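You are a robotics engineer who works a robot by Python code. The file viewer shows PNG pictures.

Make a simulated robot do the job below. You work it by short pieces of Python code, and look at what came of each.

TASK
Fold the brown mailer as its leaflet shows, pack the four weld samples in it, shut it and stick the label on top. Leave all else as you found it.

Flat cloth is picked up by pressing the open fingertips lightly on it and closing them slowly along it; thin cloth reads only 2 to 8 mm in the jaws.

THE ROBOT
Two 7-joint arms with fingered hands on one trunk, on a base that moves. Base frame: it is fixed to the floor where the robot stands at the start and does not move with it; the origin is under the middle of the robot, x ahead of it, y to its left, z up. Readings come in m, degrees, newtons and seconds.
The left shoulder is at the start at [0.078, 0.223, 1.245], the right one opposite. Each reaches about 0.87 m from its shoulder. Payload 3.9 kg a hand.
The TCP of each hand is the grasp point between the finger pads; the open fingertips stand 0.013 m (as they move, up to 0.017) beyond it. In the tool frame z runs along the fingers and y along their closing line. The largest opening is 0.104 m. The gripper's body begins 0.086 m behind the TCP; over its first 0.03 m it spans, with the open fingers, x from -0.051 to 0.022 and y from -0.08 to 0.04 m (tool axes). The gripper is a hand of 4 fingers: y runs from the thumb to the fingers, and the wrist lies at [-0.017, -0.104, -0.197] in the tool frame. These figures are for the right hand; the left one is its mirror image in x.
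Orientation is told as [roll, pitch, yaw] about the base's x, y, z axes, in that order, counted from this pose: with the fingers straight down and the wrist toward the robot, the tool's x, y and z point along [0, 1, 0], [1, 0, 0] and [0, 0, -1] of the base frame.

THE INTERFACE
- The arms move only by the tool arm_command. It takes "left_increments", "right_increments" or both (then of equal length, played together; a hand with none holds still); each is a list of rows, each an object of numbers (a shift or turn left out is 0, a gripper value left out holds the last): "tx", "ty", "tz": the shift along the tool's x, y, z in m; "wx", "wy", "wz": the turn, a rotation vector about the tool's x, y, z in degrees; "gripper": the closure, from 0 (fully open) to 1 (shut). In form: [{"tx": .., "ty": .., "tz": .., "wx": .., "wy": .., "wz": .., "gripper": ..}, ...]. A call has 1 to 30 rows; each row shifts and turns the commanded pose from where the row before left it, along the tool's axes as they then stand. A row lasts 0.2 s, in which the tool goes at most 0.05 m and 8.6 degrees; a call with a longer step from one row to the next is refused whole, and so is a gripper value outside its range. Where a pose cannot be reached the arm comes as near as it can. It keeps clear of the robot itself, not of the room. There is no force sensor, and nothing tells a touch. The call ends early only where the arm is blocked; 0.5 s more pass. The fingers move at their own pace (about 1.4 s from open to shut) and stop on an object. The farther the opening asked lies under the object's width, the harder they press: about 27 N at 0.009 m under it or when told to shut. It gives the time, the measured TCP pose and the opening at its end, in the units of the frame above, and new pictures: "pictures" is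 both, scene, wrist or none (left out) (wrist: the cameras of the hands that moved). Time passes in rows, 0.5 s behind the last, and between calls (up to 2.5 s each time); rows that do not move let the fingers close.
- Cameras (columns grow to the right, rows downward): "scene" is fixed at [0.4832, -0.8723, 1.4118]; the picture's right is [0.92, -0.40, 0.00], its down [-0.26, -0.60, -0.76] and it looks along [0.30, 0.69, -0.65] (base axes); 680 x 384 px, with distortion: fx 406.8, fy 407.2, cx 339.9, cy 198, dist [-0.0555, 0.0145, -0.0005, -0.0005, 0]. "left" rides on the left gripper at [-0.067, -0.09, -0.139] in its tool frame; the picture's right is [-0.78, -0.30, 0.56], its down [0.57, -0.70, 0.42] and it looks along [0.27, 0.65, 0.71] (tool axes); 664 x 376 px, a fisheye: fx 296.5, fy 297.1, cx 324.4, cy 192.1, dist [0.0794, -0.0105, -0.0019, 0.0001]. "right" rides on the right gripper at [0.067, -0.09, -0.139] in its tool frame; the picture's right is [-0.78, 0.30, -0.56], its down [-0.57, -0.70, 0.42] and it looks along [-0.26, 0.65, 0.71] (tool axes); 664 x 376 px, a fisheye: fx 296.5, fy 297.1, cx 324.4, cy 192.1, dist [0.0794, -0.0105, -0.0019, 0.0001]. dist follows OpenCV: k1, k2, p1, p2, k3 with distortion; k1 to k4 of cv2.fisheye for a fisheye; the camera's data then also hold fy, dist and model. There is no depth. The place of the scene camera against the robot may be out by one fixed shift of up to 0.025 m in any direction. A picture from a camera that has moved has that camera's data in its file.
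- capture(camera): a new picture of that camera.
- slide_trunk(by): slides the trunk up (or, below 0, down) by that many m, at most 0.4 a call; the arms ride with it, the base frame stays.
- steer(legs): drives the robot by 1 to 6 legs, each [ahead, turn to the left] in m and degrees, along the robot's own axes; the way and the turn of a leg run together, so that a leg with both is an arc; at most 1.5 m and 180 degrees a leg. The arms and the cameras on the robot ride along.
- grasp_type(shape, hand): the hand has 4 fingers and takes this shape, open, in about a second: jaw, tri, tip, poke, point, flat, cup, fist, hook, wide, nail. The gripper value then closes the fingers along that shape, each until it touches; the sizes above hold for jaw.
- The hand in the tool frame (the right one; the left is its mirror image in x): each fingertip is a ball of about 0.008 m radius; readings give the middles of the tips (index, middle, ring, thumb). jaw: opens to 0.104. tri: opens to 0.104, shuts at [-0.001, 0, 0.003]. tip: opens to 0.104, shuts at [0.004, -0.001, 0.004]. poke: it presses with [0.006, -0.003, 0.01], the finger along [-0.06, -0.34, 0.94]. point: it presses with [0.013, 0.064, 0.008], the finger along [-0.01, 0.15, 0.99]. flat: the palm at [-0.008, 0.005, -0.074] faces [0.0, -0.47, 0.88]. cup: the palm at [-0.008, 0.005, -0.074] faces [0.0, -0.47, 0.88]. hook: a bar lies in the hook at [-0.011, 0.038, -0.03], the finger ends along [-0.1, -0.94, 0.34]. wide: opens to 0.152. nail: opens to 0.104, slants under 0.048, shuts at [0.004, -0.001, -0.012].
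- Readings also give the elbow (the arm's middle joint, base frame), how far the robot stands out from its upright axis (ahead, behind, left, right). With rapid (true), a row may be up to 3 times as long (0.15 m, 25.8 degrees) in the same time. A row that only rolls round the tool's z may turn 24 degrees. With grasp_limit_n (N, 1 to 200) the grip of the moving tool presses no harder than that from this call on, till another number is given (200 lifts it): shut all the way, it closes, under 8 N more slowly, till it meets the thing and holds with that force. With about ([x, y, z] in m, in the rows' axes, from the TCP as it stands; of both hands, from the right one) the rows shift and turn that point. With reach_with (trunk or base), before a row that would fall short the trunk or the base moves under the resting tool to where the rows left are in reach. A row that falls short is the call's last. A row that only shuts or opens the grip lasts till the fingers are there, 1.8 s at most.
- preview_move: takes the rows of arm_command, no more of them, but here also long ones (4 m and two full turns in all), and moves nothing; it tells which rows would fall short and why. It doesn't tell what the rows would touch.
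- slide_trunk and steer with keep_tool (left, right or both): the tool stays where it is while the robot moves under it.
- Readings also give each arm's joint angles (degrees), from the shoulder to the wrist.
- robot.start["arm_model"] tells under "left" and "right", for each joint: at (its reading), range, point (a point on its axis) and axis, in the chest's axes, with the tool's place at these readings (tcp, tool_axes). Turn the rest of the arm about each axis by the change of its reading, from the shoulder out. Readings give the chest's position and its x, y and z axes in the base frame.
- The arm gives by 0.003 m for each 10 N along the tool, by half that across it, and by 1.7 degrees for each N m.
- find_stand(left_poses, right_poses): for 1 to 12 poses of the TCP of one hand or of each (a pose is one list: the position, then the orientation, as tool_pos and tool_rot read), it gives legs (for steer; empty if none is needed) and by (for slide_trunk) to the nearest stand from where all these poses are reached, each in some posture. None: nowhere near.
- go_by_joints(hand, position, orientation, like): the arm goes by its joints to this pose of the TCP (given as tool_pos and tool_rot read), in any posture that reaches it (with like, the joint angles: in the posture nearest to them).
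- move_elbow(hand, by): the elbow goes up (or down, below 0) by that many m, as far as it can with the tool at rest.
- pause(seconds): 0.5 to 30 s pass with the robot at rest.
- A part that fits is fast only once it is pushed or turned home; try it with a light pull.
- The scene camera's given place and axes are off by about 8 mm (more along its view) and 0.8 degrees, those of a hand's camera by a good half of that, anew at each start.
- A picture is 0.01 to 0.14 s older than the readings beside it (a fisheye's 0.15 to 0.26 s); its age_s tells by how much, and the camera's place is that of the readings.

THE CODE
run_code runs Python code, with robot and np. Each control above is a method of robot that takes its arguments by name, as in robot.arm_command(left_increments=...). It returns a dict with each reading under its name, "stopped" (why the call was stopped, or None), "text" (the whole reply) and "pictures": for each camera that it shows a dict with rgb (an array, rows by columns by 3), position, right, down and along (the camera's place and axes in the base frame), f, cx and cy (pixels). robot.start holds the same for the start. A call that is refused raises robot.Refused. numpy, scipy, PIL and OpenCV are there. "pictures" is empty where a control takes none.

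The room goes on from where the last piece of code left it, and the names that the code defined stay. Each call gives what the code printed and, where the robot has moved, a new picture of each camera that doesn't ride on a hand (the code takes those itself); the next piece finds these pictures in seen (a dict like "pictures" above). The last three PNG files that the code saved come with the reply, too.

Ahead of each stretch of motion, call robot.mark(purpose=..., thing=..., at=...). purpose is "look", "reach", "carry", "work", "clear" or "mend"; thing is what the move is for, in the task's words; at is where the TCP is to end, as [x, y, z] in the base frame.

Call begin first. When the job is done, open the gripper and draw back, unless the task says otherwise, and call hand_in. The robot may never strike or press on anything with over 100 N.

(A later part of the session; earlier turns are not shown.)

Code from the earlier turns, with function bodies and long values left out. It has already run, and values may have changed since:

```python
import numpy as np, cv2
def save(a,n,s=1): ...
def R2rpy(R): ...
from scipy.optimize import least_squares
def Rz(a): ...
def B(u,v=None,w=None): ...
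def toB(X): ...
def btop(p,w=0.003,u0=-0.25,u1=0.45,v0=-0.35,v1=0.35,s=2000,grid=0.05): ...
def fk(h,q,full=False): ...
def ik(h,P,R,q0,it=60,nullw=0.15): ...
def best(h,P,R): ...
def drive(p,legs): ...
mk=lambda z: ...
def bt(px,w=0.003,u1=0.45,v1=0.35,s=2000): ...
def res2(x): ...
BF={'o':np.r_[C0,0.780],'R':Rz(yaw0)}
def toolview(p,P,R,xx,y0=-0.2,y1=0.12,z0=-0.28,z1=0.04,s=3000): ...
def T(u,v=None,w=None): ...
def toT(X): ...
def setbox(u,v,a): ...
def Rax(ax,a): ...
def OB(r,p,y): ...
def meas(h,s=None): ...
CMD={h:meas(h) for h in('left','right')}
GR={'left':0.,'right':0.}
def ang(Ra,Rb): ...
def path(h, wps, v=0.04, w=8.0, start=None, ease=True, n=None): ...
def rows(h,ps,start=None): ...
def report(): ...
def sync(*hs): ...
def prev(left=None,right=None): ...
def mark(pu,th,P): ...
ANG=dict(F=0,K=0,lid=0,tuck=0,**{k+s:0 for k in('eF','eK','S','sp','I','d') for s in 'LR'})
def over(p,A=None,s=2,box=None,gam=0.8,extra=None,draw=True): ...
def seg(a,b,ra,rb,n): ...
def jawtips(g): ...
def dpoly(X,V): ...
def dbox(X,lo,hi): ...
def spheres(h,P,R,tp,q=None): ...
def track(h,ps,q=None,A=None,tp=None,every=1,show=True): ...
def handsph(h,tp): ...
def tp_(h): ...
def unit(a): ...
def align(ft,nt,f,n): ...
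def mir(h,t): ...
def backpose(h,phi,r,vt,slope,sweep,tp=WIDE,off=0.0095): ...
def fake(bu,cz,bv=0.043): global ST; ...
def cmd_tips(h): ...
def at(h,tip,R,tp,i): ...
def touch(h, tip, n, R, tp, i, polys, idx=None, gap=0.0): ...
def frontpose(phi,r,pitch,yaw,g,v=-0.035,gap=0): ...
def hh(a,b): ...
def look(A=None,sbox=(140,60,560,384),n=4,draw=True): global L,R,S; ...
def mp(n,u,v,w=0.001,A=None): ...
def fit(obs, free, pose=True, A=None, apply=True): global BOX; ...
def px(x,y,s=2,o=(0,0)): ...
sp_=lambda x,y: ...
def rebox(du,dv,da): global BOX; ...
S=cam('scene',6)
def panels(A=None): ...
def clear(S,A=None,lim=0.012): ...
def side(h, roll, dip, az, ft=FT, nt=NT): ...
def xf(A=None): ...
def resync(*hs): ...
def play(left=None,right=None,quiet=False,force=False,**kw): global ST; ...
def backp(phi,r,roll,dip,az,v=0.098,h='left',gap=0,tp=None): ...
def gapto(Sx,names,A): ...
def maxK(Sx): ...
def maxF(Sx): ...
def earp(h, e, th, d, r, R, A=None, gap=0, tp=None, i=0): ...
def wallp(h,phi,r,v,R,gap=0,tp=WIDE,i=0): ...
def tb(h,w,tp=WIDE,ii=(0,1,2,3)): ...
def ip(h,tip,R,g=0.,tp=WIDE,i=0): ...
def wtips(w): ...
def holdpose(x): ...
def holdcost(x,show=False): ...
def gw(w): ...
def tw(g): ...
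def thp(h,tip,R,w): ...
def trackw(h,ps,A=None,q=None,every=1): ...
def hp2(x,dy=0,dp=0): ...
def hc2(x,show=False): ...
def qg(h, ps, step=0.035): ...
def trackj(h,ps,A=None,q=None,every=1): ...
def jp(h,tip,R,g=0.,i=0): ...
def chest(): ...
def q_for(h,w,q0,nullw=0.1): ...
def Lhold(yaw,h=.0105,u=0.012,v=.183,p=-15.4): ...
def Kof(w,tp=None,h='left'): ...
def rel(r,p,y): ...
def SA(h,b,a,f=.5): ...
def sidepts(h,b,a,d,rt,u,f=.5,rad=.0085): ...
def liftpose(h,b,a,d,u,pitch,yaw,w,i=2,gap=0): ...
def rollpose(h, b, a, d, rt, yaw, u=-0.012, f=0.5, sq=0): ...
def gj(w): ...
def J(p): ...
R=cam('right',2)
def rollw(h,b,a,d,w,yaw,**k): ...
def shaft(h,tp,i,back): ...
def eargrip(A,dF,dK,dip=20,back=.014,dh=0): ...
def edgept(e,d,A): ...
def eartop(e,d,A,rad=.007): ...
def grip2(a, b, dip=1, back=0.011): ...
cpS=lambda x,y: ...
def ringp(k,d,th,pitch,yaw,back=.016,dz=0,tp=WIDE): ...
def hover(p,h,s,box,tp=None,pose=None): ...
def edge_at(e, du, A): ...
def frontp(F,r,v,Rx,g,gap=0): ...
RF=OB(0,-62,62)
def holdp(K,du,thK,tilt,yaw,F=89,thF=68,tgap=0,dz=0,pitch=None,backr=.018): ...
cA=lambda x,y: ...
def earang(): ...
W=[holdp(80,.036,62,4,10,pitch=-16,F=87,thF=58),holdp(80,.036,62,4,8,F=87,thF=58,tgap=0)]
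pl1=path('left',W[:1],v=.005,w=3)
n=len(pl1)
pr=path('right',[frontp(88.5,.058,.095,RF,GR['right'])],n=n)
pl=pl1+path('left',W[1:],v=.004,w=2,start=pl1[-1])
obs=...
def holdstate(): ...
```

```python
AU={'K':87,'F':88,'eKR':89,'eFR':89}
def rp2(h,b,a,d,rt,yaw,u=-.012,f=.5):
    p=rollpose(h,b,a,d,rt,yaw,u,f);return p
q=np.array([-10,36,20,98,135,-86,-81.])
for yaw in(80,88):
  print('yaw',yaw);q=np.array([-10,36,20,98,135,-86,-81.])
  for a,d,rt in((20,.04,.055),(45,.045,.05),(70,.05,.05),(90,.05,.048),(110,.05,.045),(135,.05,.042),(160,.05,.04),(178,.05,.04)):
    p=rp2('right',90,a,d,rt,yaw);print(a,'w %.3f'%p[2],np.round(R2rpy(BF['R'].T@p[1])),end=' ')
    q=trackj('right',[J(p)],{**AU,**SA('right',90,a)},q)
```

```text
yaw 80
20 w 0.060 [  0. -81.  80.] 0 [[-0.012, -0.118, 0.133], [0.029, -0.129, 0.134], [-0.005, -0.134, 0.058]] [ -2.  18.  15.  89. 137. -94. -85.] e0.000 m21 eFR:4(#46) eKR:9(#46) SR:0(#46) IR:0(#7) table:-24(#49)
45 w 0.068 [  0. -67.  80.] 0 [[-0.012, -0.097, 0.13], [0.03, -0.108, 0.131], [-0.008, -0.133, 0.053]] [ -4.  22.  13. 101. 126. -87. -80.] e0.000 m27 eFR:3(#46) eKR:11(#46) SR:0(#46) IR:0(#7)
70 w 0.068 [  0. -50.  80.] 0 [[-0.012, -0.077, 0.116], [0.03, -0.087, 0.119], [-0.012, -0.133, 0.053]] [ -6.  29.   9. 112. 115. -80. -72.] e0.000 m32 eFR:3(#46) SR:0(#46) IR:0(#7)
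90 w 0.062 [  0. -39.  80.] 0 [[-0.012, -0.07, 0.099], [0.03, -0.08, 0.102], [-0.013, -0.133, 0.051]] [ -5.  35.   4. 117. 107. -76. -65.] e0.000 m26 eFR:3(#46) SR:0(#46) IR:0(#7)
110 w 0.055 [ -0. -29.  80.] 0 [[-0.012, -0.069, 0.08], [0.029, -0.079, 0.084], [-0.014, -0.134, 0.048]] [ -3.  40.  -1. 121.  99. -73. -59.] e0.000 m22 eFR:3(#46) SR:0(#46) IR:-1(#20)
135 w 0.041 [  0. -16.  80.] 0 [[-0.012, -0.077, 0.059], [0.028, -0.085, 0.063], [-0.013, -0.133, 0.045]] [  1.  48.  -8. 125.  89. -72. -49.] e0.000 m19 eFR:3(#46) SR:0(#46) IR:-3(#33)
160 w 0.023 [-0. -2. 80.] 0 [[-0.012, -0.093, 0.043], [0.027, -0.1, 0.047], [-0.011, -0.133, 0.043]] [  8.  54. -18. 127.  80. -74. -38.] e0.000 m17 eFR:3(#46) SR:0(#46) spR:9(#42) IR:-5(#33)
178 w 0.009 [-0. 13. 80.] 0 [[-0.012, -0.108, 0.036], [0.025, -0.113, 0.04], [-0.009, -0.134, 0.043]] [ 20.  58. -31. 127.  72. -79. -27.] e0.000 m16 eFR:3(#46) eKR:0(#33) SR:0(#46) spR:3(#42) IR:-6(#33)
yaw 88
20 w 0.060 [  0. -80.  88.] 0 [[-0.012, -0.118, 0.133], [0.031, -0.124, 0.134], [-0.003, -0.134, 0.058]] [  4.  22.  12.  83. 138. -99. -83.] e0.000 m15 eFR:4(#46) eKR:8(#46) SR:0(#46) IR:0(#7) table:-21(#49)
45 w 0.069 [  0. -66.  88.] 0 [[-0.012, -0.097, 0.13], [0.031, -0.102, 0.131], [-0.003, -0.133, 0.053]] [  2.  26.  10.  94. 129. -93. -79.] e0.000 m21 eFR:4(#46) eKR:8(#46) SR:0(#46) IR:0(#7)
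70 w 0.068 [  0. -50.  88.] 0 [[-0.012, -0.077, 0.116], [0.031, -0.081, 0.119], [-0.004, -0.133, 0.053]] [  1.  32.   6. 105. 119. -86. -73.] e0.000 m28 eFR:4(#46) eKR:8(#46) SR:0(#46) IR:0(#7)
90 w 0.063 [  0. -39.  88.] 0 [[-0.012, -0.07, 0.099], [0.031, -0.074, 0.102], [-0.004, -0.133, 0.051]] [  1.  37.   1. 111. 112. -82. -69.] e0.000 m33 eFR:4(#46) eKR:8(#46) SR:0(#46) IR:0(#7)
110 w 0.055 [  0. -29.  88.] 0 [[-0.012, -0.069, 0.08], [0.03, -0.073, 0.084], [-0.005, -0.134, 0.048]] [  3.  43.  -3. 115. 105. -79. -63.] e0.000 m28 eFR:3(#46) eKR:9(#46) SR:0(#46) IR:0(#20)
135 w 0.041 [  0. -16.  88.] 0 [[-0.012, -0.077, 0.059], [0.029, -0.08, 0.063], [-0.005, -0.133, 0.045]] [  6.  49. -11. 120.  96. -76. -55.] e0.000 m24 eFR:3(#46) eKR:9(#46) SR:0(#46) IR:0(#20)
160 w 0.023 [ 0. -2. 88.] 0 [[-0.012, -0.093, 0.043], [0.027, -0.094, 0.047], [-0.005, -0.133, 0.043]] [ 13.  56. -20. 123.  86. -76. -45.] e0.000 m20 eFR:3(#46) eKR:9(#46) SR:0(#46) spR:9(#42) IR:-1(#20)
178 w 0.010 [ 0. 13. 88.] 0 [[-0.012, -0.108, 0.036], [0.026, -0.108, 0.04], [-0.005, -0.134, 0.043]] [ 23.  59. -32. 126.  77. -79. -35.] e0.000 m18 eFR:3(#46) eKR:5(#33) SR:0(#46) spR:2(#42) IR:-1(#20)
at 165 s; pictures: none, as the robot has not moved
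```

```python
g=GR['right'];w_=.068
print(ANG['spR'],ANG['IR'])
def lp(b,a,d,pitch,yaw,gap=0,u=-.02): p=liftpose('right',b,a,d,u,pitch,yaw,w_,0,gap);return (p[0],p[1],g)
WR=[jp('right',(-.155,.08,.066),OB(0,-62,63),g),jp('right',(-.165,-.06,.078),OB(0,-61,68),g),jp('right',(-.155,-.21,.088),OB(0,-58,74),g),jp('right',(-.09,-.268,.09),OB(0,-55,79),g),lp(33.4,7,.058,-52,82,.005)]
pr=path('right',WR,v=.04);trackj('right',pr);prev(None,pr);
```

```text
7.5 -0.837911329904861
0 [[-0.144, 0.104, 0.062], [-0.107, 0.08, 0.064], [-0.154, 0.062, -0.011]] [ -40.   17.  -20.  129.  109.  -49. -103.] e0.000 m14 F:11(#33)
1 [[-0.157, 0.069, 0.067], [-0.119, 0.047, 0.069], [-0.166, 0.027, -0.006]] [ -42.   20.  -14.  131.  114.  -54. -102.] e0.000 m12 
2 [[-0.161, 0.032, 0.071], [-0.123, 0.01, 0.073], [-0.17, -0.01, -0.002]] [ -44.   21.   -7.  131.  118.  -60. -101.] e0.000 m12 
3 [[-0.164, -0.007, 0.074], [-0.125, -0.028, 0.076], [-0.172, -0.05, 0.001]] [-44.  21.  -0. 130. 121. -66. -99.] e0.000 m14 
4 [[-0.165, -0.046, 0.077], [-0.126, -0.066, 0.079], [-0.172, -0.09, 0.004]] [-43.  20.   7. 128. 124. -74. -96.] e0.000 m16 
5 [[-0.165, -0.085, 0.08], [-0.125, -0.104, 0.082], [-0.171, -0.13, 0.008]] [-41.  20.  14. 125. 126. -80. -93.] e0.000 m19 
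6 [[-0.163, -0.126, 0.083], [-0.123, -0.144, 0.085], [-0.168, -0.171, 0.011]] [-38.  21.  20. 121. 128. -87. -90.] e0.000 m23 
7 [[-0.16, -0.166, 0.085], [-0.12, -0.182, 0.087], [-0.164, -0.212, 0.014]] [-34.  23.  25. 115. 131. -92. -88.] e0.000 m22 
8 [[-0.156, -0.201, 0.088], [-0.116, -0.217, 0.09], [-0.16, -0.248, 0.017]] [-31.  26.  28. 110. 133. -97. -87.] e0.000 m18 
9 [[-0.144, -0.233, 0.089], [-0.102, -0.248, 0.091], [-0.146, -0.282, 0.019]] [ -26.   31.   30.  103.  134. -100.  -86.] e0.000 m14 
10 [[-0.111, -0.262, 0.09], [-0.069, -0.275, 0.092], [-0.111, -0.312, 0.022]] [ -18.   37.   28.   93.  134. -103.  -86.] e0.000 m12 IR:10(#33)
11 [[-0.077, -0.267, 0.089], [-0.035, -0.278, 0.091], [-0.076, -0.319, 0.022]] [ -10.   40.   24.   87.  133. -103.  -86.] e0.000 m11 IR:7(#7)
12 [[-0.04, -0.261, 0.082], [0.003, -0.271, 0.084], [-0.038, -0.315, 0.016]] [  -3.   41.   19.   81.  130. -103.  -87.] e0.000 m12 IR:7(#6) table:8(#46)
13 [[-0.02, -0.253, 0.077], [0.023, -0.263, 0.079], [-0.017, -0.308, 0.012]] [   2.   42.   16.   78.  129. -102.  -88.] e0.000 m12 IR:5(#5) table:4(#46)
14 rows: every row is in reach
right fingertips at the last pose, as now bent (base frame): [[0.644, -0.712, 0.856], [0.666, -0.712, 0.856], [0.688, -0.714, 0.859], [0.656, -0.765, 0.789]]
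at 165 s; pictures: scene
```

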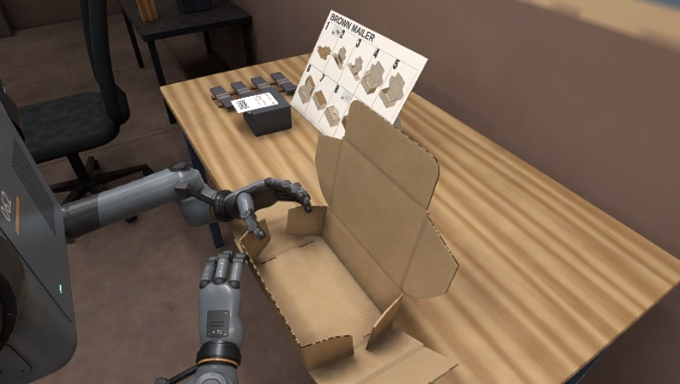

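```python
mark('reach','brown mailer: right side wall',pr[-1][0]);play(None,pr[:2]);look();save(over(S,None,8,(210,160,360,270)),'c.png')
```

```text
left B [-0.0056  0.1129  0.1079] err mm [-1.5 -1.1  1.4] deg 0.1 w 0.0833 q [-22.8, 12.8, -5.9, 120.2, 115.7, -41.8, -20.8]
right B [-0.1582  0.0435  0.0317] err mm [-0.4 -0.4 -0.4] deg 0.3 w 0.067 q [-42.9, 18.5, -13.9, 131.0, 112.6, -55.2, -101.9]
at 166 s; pictures: scene, r.png, s.png, c.png
```

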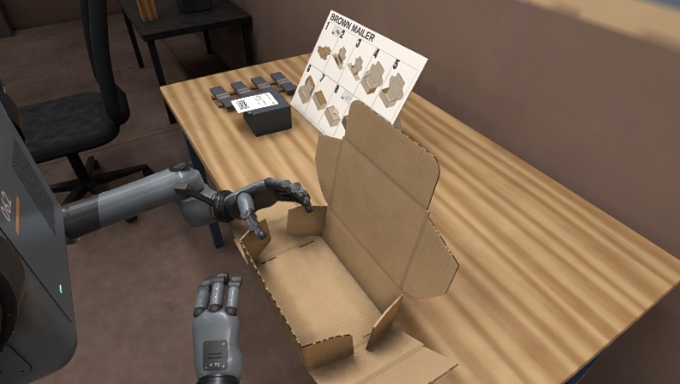

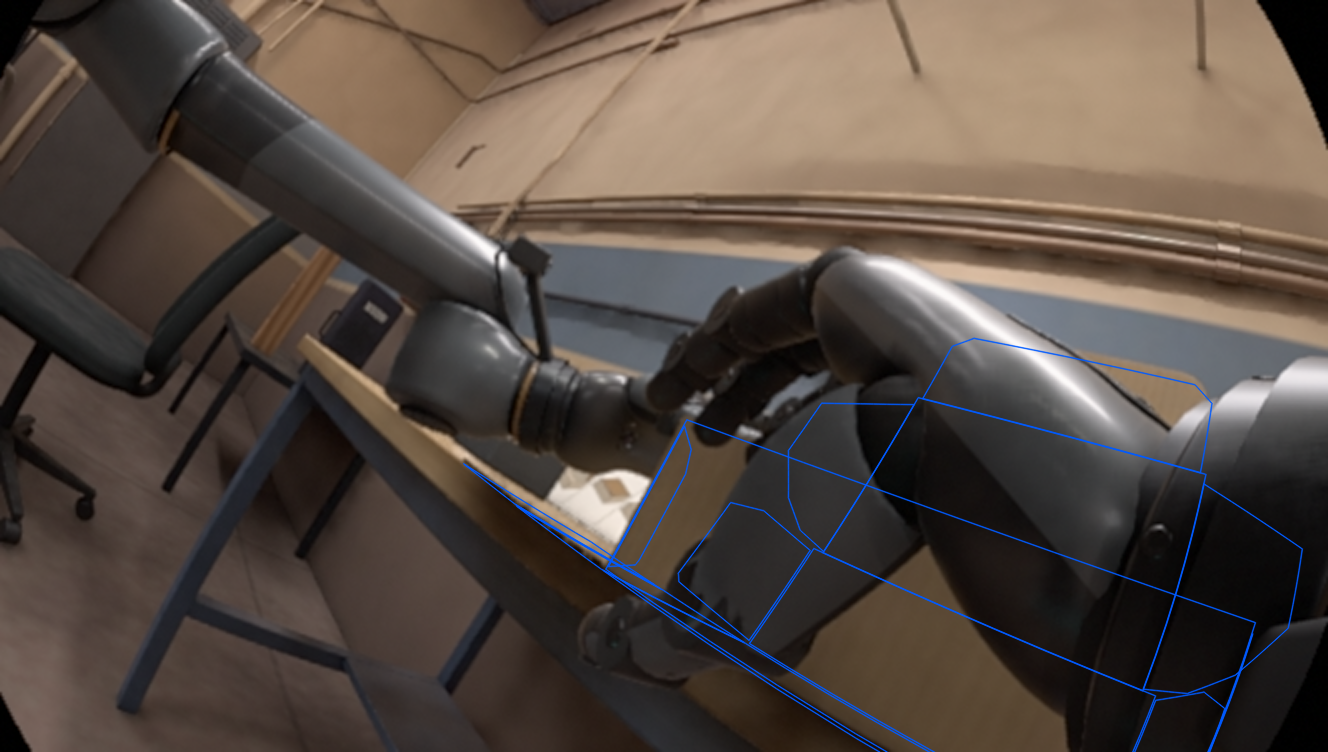

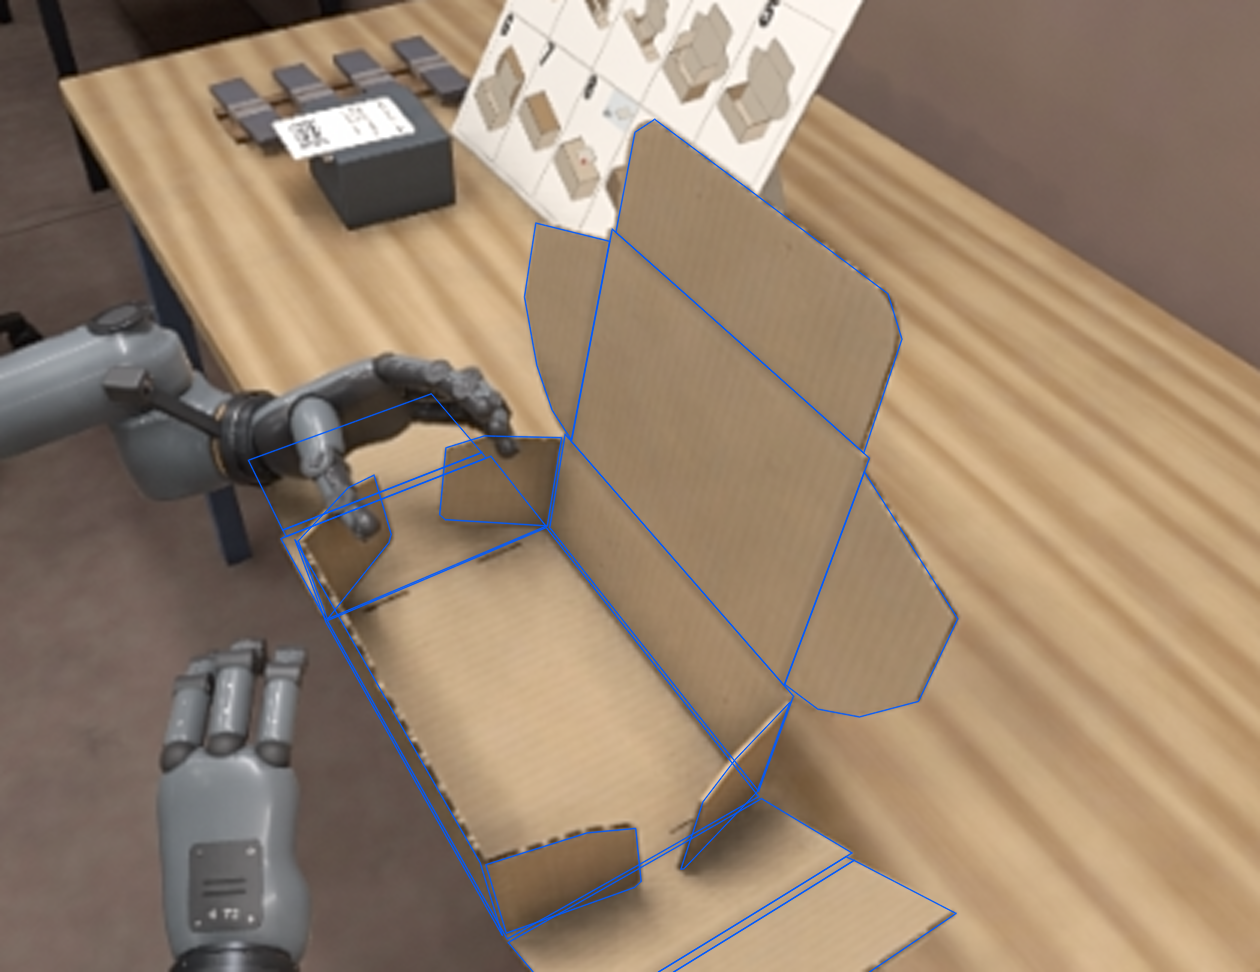

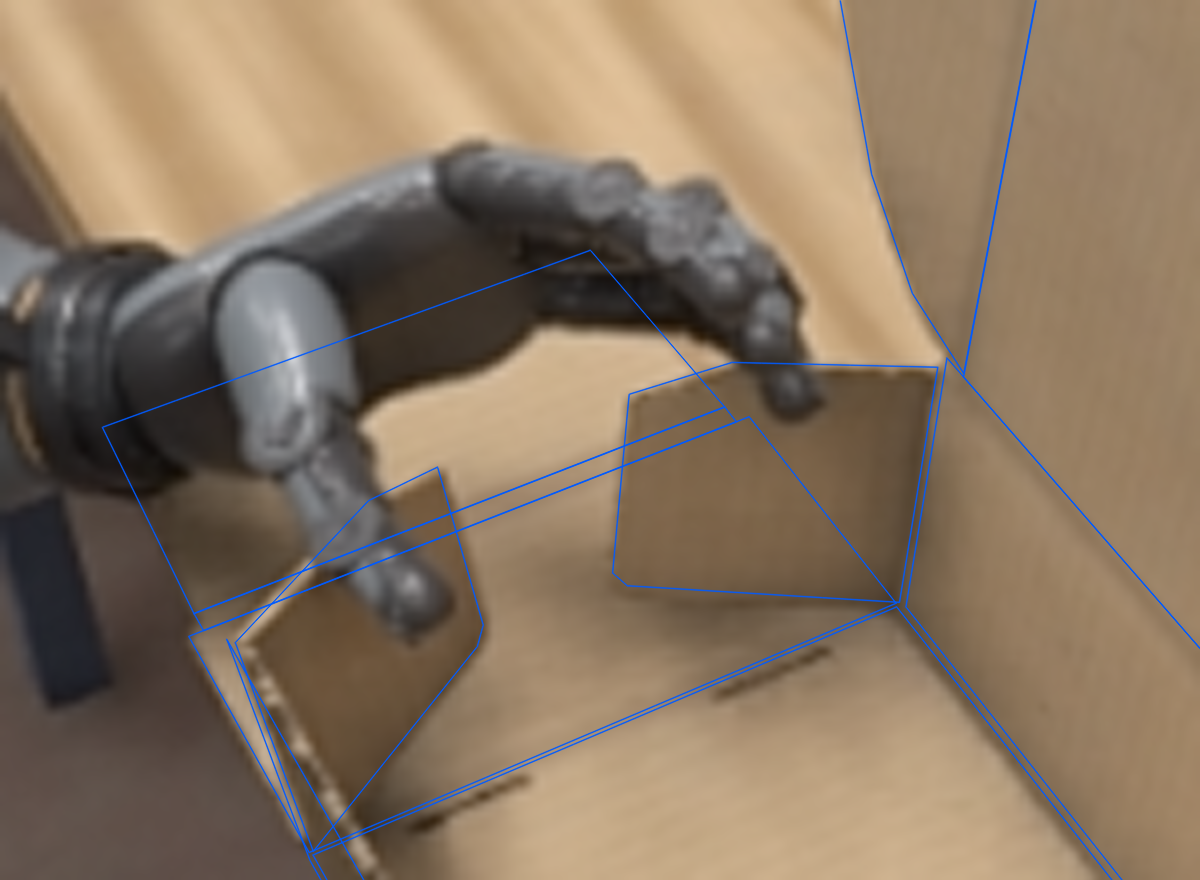

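```python
WR=[jp('right',(-.165,-.06,.078),OB(0,-61,68),g),jp('right',(-.155,-.21,.09),OB(0,-58,74),g),jp('right',(-.09,-.274,.093),OB(0,-54,79),g),lp(33.4,7,.066,-50,82,.004)]
pr=path('right',WR,v=.04);p2=path('right',[lp(40,9,.064,-52,83),lp(48,11,.062,-54,84)],v=.008,start=pr[-1]);trackj('right',pr[-5:]);trackj('right',p2[-1:],SA('right',48,11))
play(None,pr,quiet=True);mark('work','brown mailer: right side wall',p2[-1][0]);play(None,p2);ANG.update(SA('right',48,11));look();save(over(S,None,8,(270,260,460,384)),'b.png')
```

```text
0 [[-0.139, -0.242, 0.092], [-0.098, -0.256, 0.094], [-0.141, -0.291, 0.023]] [-26.  36.  27. 101. 138. -98. -88.] e0.000 m16 
1 [[-0.108, -0.269, 0.093], [-0.066, -0.282, 0.095], [-0.108, -0.321, 0.025]] [ -18.   40.   27.   92.  136. -102.  -87.] e0.000 m12 
2 [[-0.076, -0.273, 0.092], [-0.034, -0.284, 0.094], [-0.075, -0.327, 0.026]] [ -11.   42.   24.   87.  134. -103.  -86.] e0.000 m12 IR:9(#7)
3 [[-0.04, -0.266, 0.087], [0.003, -0.276, 0.09], [-0.038, -0.322, 0.023]] [  -3.   43.   19.   82.  131. -102.  -86.] e0.000 m12 IR:7(#6)
4 [[-0.02, -0.258, 0.083], [0.023, -0.267, 0.086], [-0.018, -0.315, 0.02]] [   1.   44.   16.   79.  129. -101.  -87.] e0.000 m13 IR:3(#5)
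0 [[-0.02, -0.223, 0.118], [0.023, -0.231, 0.12], [-0.015, -0.275, 0.051]] [ -0.  41.  17.  87. 132. -99. -81.] e0.000 m15 IR:0(#7)
left B [-0.0052  0.1131  0.1079] err mm [-1.1 -0.9  1.4] deg 0.4 w 0.0818 q [-22.8, 12.9, -5.8, 120.3, 115.7, -41.8, -20.7]
right B [-0.0125 -0.2527  0.0835] err mm [ 0.2 -1.1 -2.8] deg 0.2 w 0.067 q [-0.2, 45.6, 12.5, 85.5, 136.1, -96.6, -84.3]
at 171 s; pictures: scene, r.png, s.png, b.png
```

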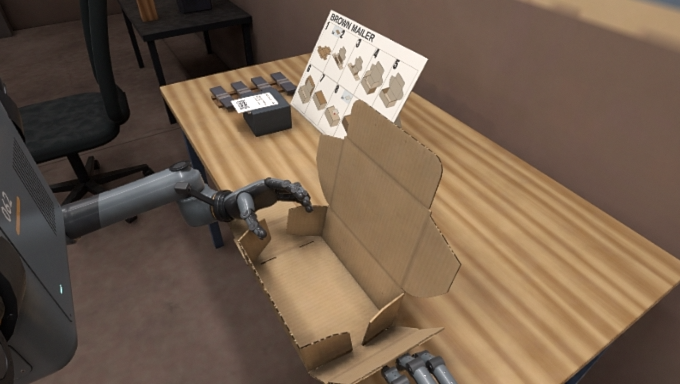

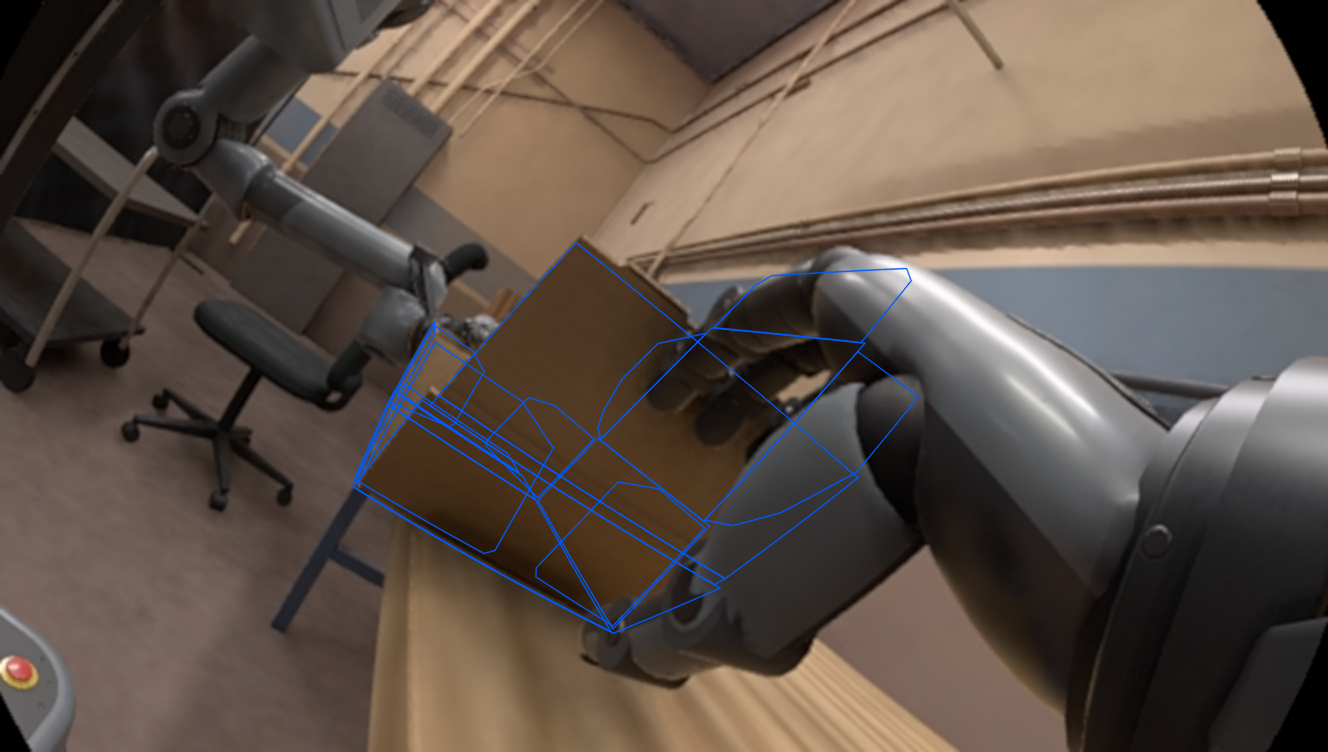

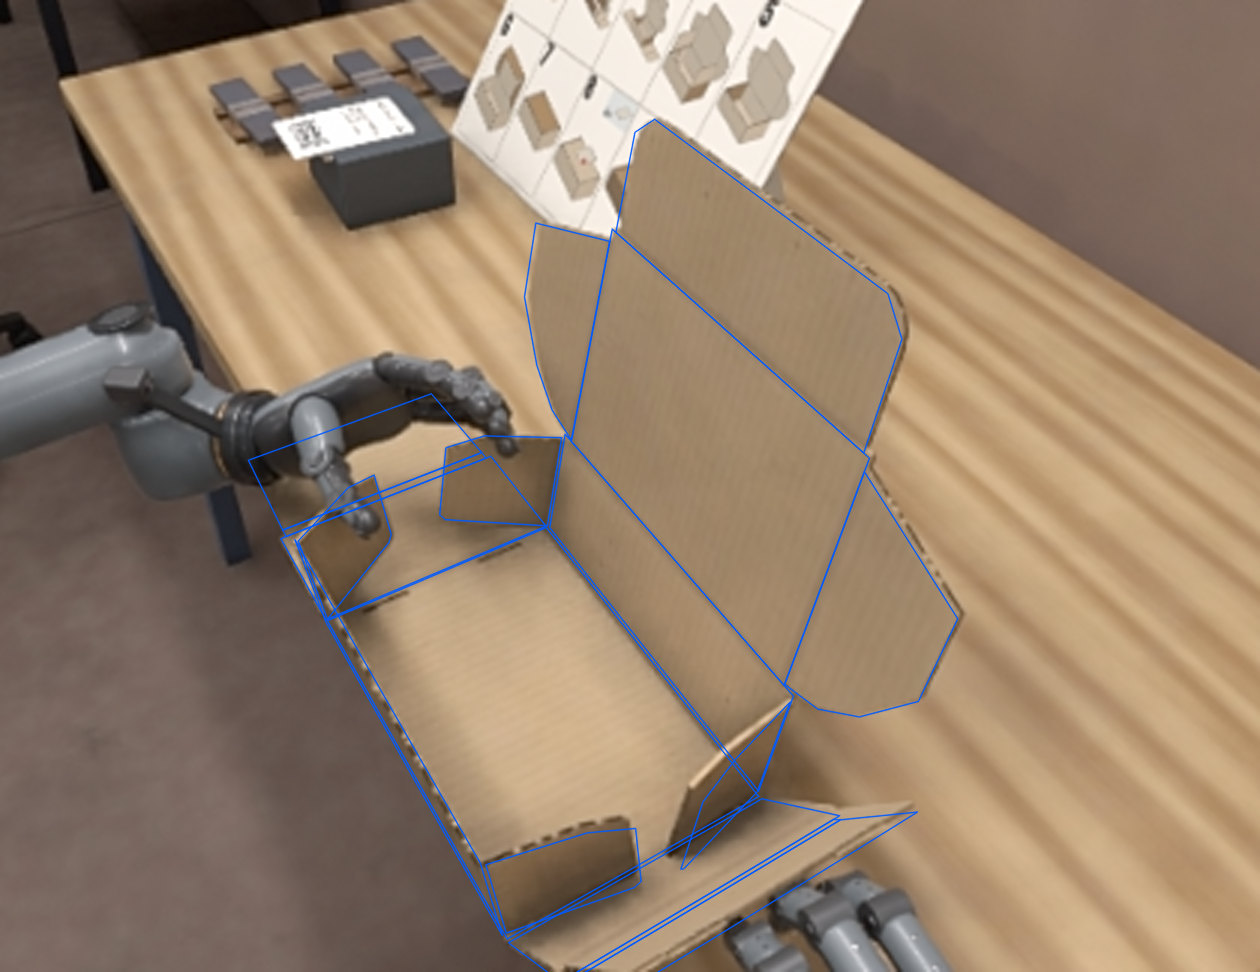

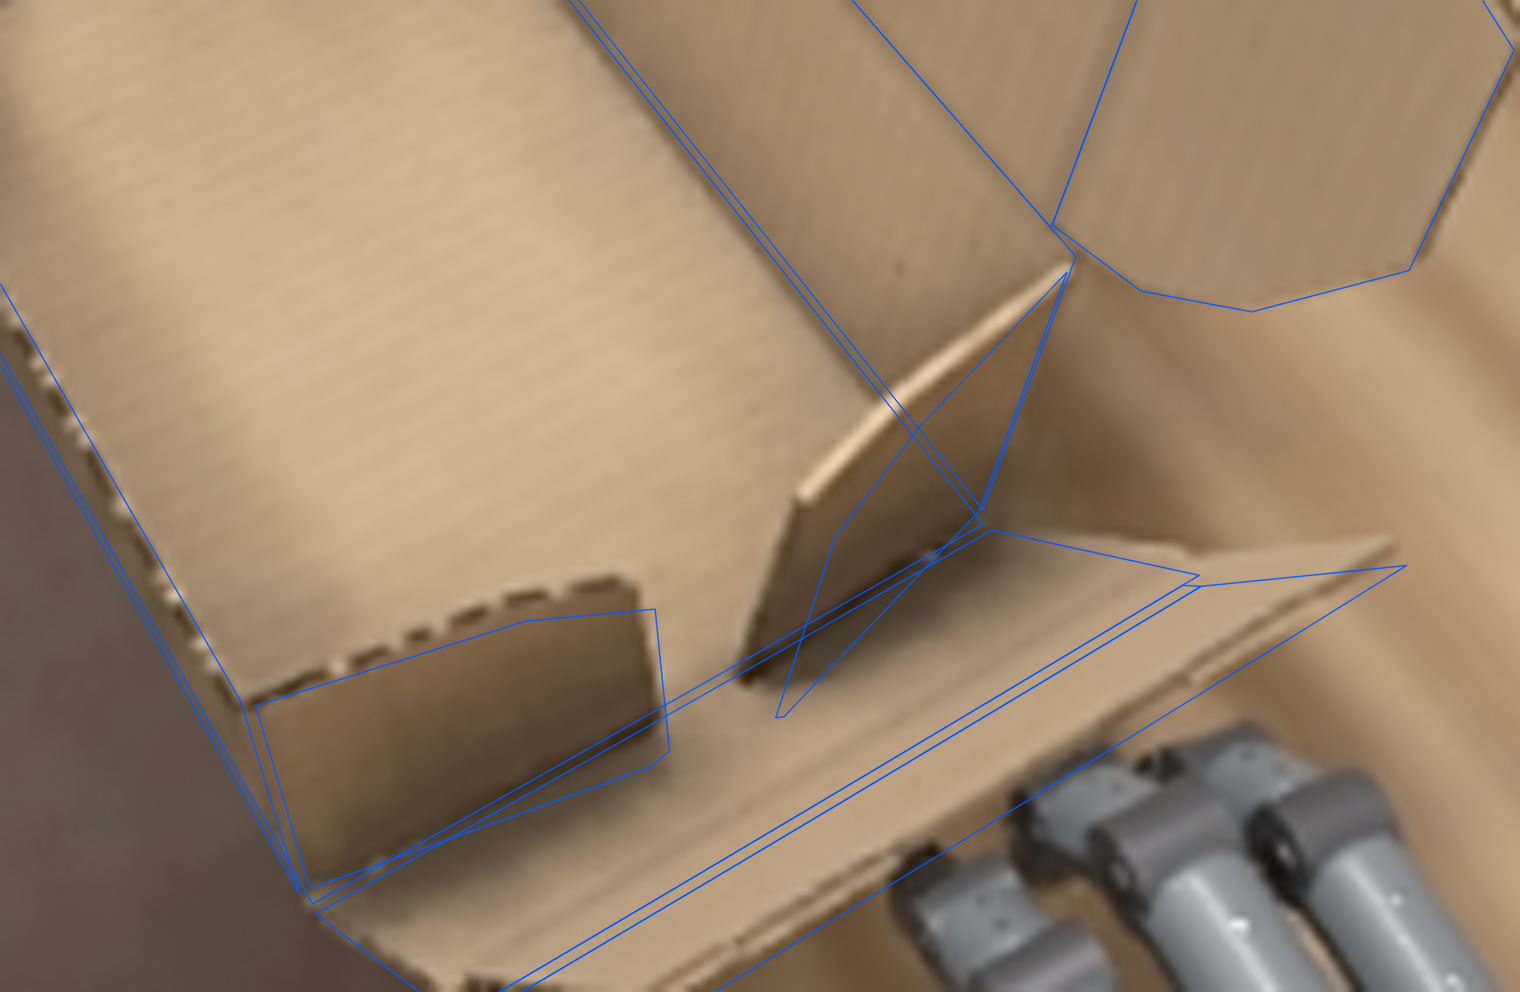

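```python
ANG.update(K=80.0,F=84.5,eKR=80,eFR=83,**SA('right',51,9))
def stick(K,F,dK=.045,dF=.041):
    a0=eartop('eKL',dK,{});b0=eartop('eFL',dF,{})
    def pts(x): A={'K':K,'F':F,'eKL':x[0],'eFL':x[1]};return eartop('eKL',dK,A),eartop('eFL',dF,A)
    def fn(x): a,b=pts(x);return [np.linalg.norm(a-b)-np.linalg.norm(a0-b0),(a-b)[1]-(a0-b0)[1]]
    x=least_squares(fn,[ANG['eKL'],ANG['eFL']],x_scale=10).x;a,b=pts(x)
    n0,n1=unit(a0-b0),unit(a-b);Rd=cv2.Rodrigues(np.cross(n0,n1))[0];print('ears',x,'da',(a-a0)*1000,'db',(b-b0)*1000)
    P,Rx=CMD['left'];return (B(a+Rd@(toB(P)-a0)),BF['R']@Rd@BF['R'].T@Rx,GR['left']),x
wl,x=stick(85,85.3)
pr=path('right',[lp(62,13,.06,-57,86),lp(74,17,.057,-60,87),lp(83,22,.054,-61,88)],v=.012,w=3)
pl=path('left',[wl],n=len(pr));trackj('right',pr[-1:],{**SA('right',83,22),'K':85})
play(pl,pr);ANG.update(SA('right',83,22),K=85,F=85.3,eKL=x[0],eFL=x[1],eKR=88,eFR=88);look();save(over(S,None,8,(210,160,360,270)),'c.png')
```

```text
ears [53.3728 47.6987] da [-3.5905  6.0999 -2.8527] db [-3.6353  6.0999 -0.7827]
0 [[-0.02, -0.128, 0.146], [0.023, -0.133, 0.148], [-0.011, -0.172, 0.073]] [ -0.  35.  10.  97. 134. -91. -78.] e0.000 m23 IR:-1(#7)
left B [-0.0069  0.119   0.107 ] err mm [ 0.5 -1.1  2.2] deg 0.4 w 0.0818 q [-23.4, 13.7, -5.4, 120.7, 115.8, -41.8, -19.4]
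right B [-0.01   -0.1524  0.1115] err mm [0.5 0.1 0.4] deg 0.4 w 0.0659 q [0.3, 38.9, 7.2, 95.8, 137.3, -89.3, -80.4]
at 174 s; pictures: scene, r.png, s.png, c.png
```

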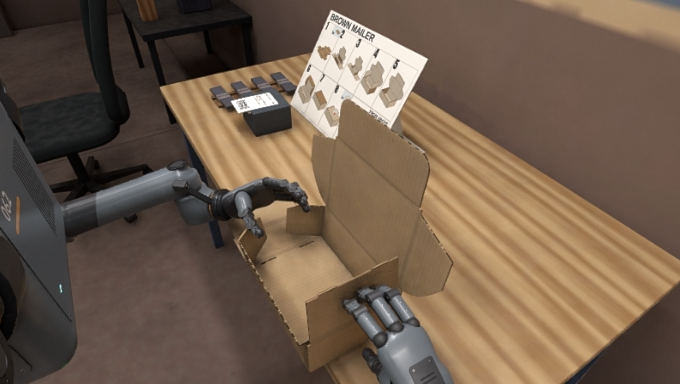

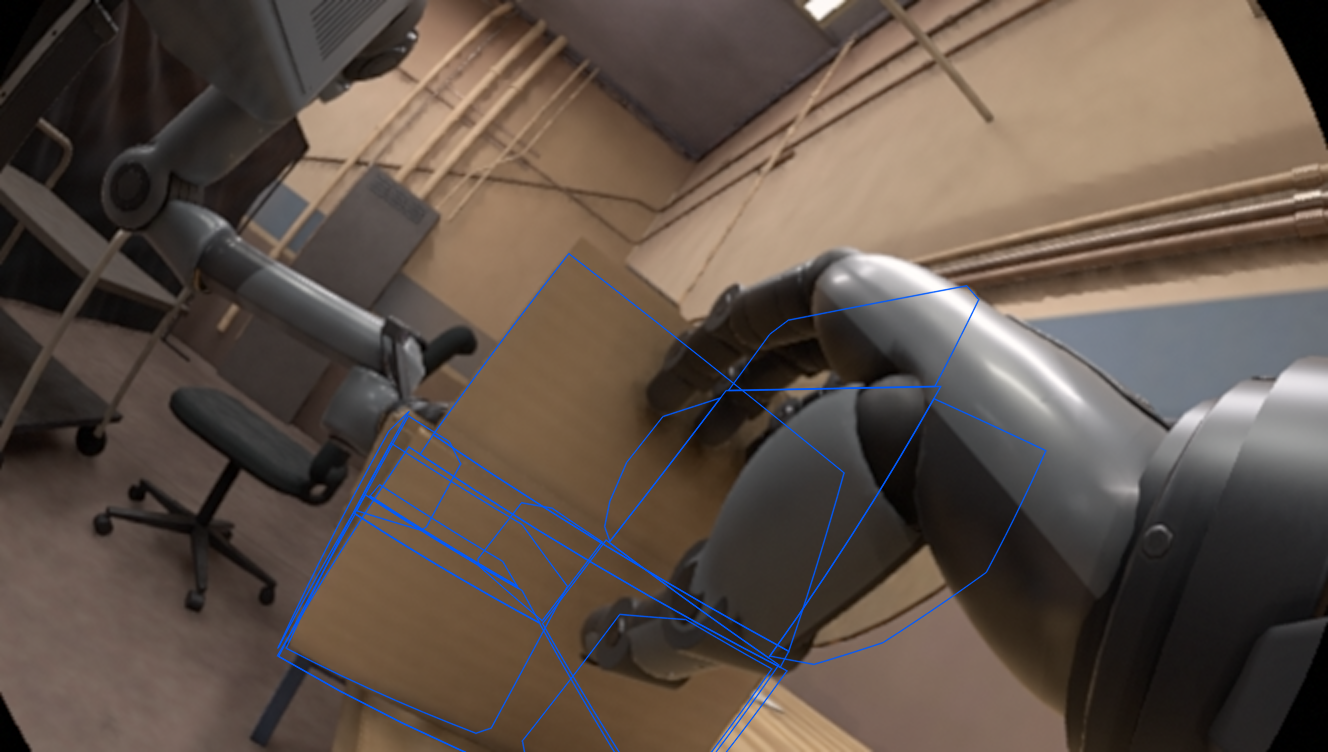

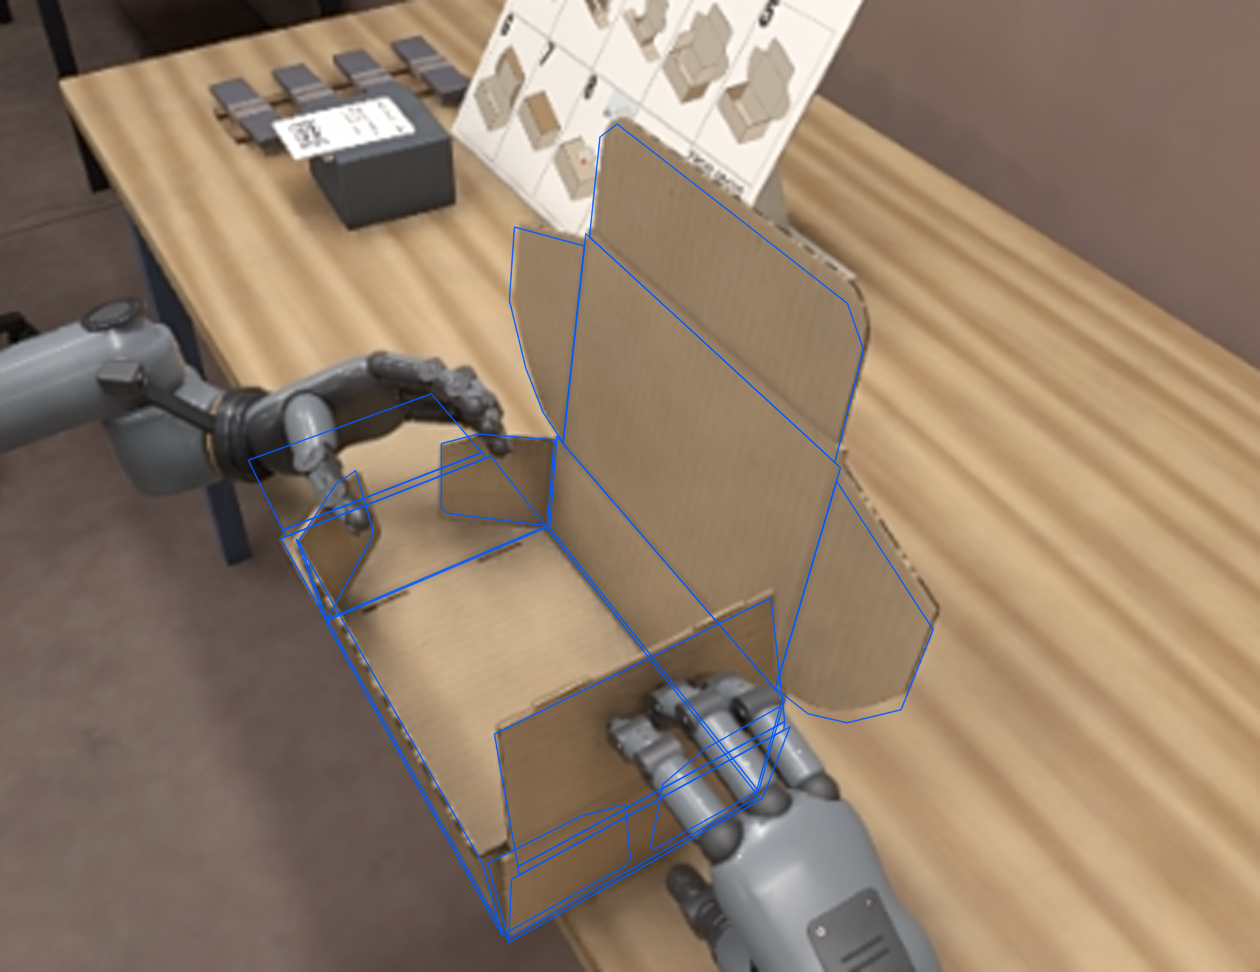

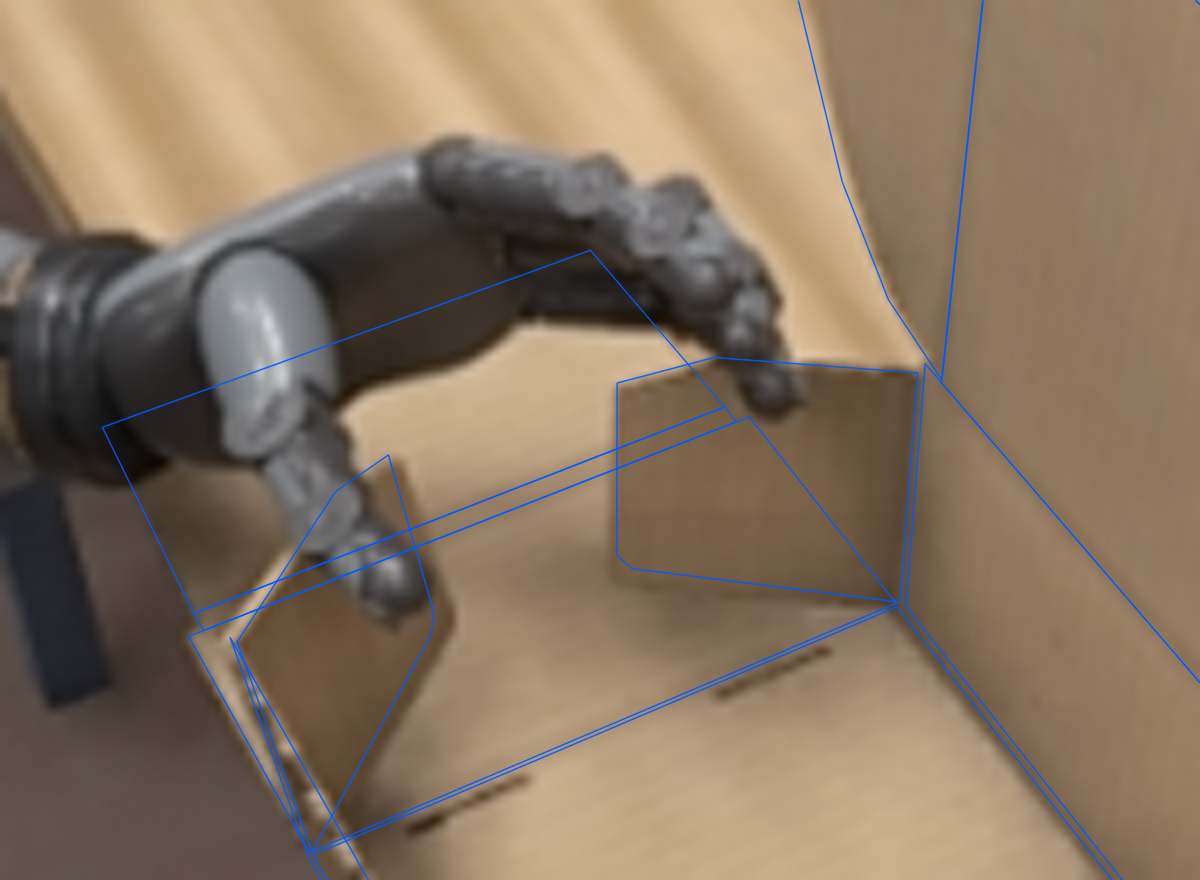

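```python
save(over(S,None,8,(290,240,460,384),draw=False),'a.png');save(over(R,None,4,(120,100,450,376),draw=False),'b.png')
```

```text
at 174 s; pictures: a.png, b.png
```

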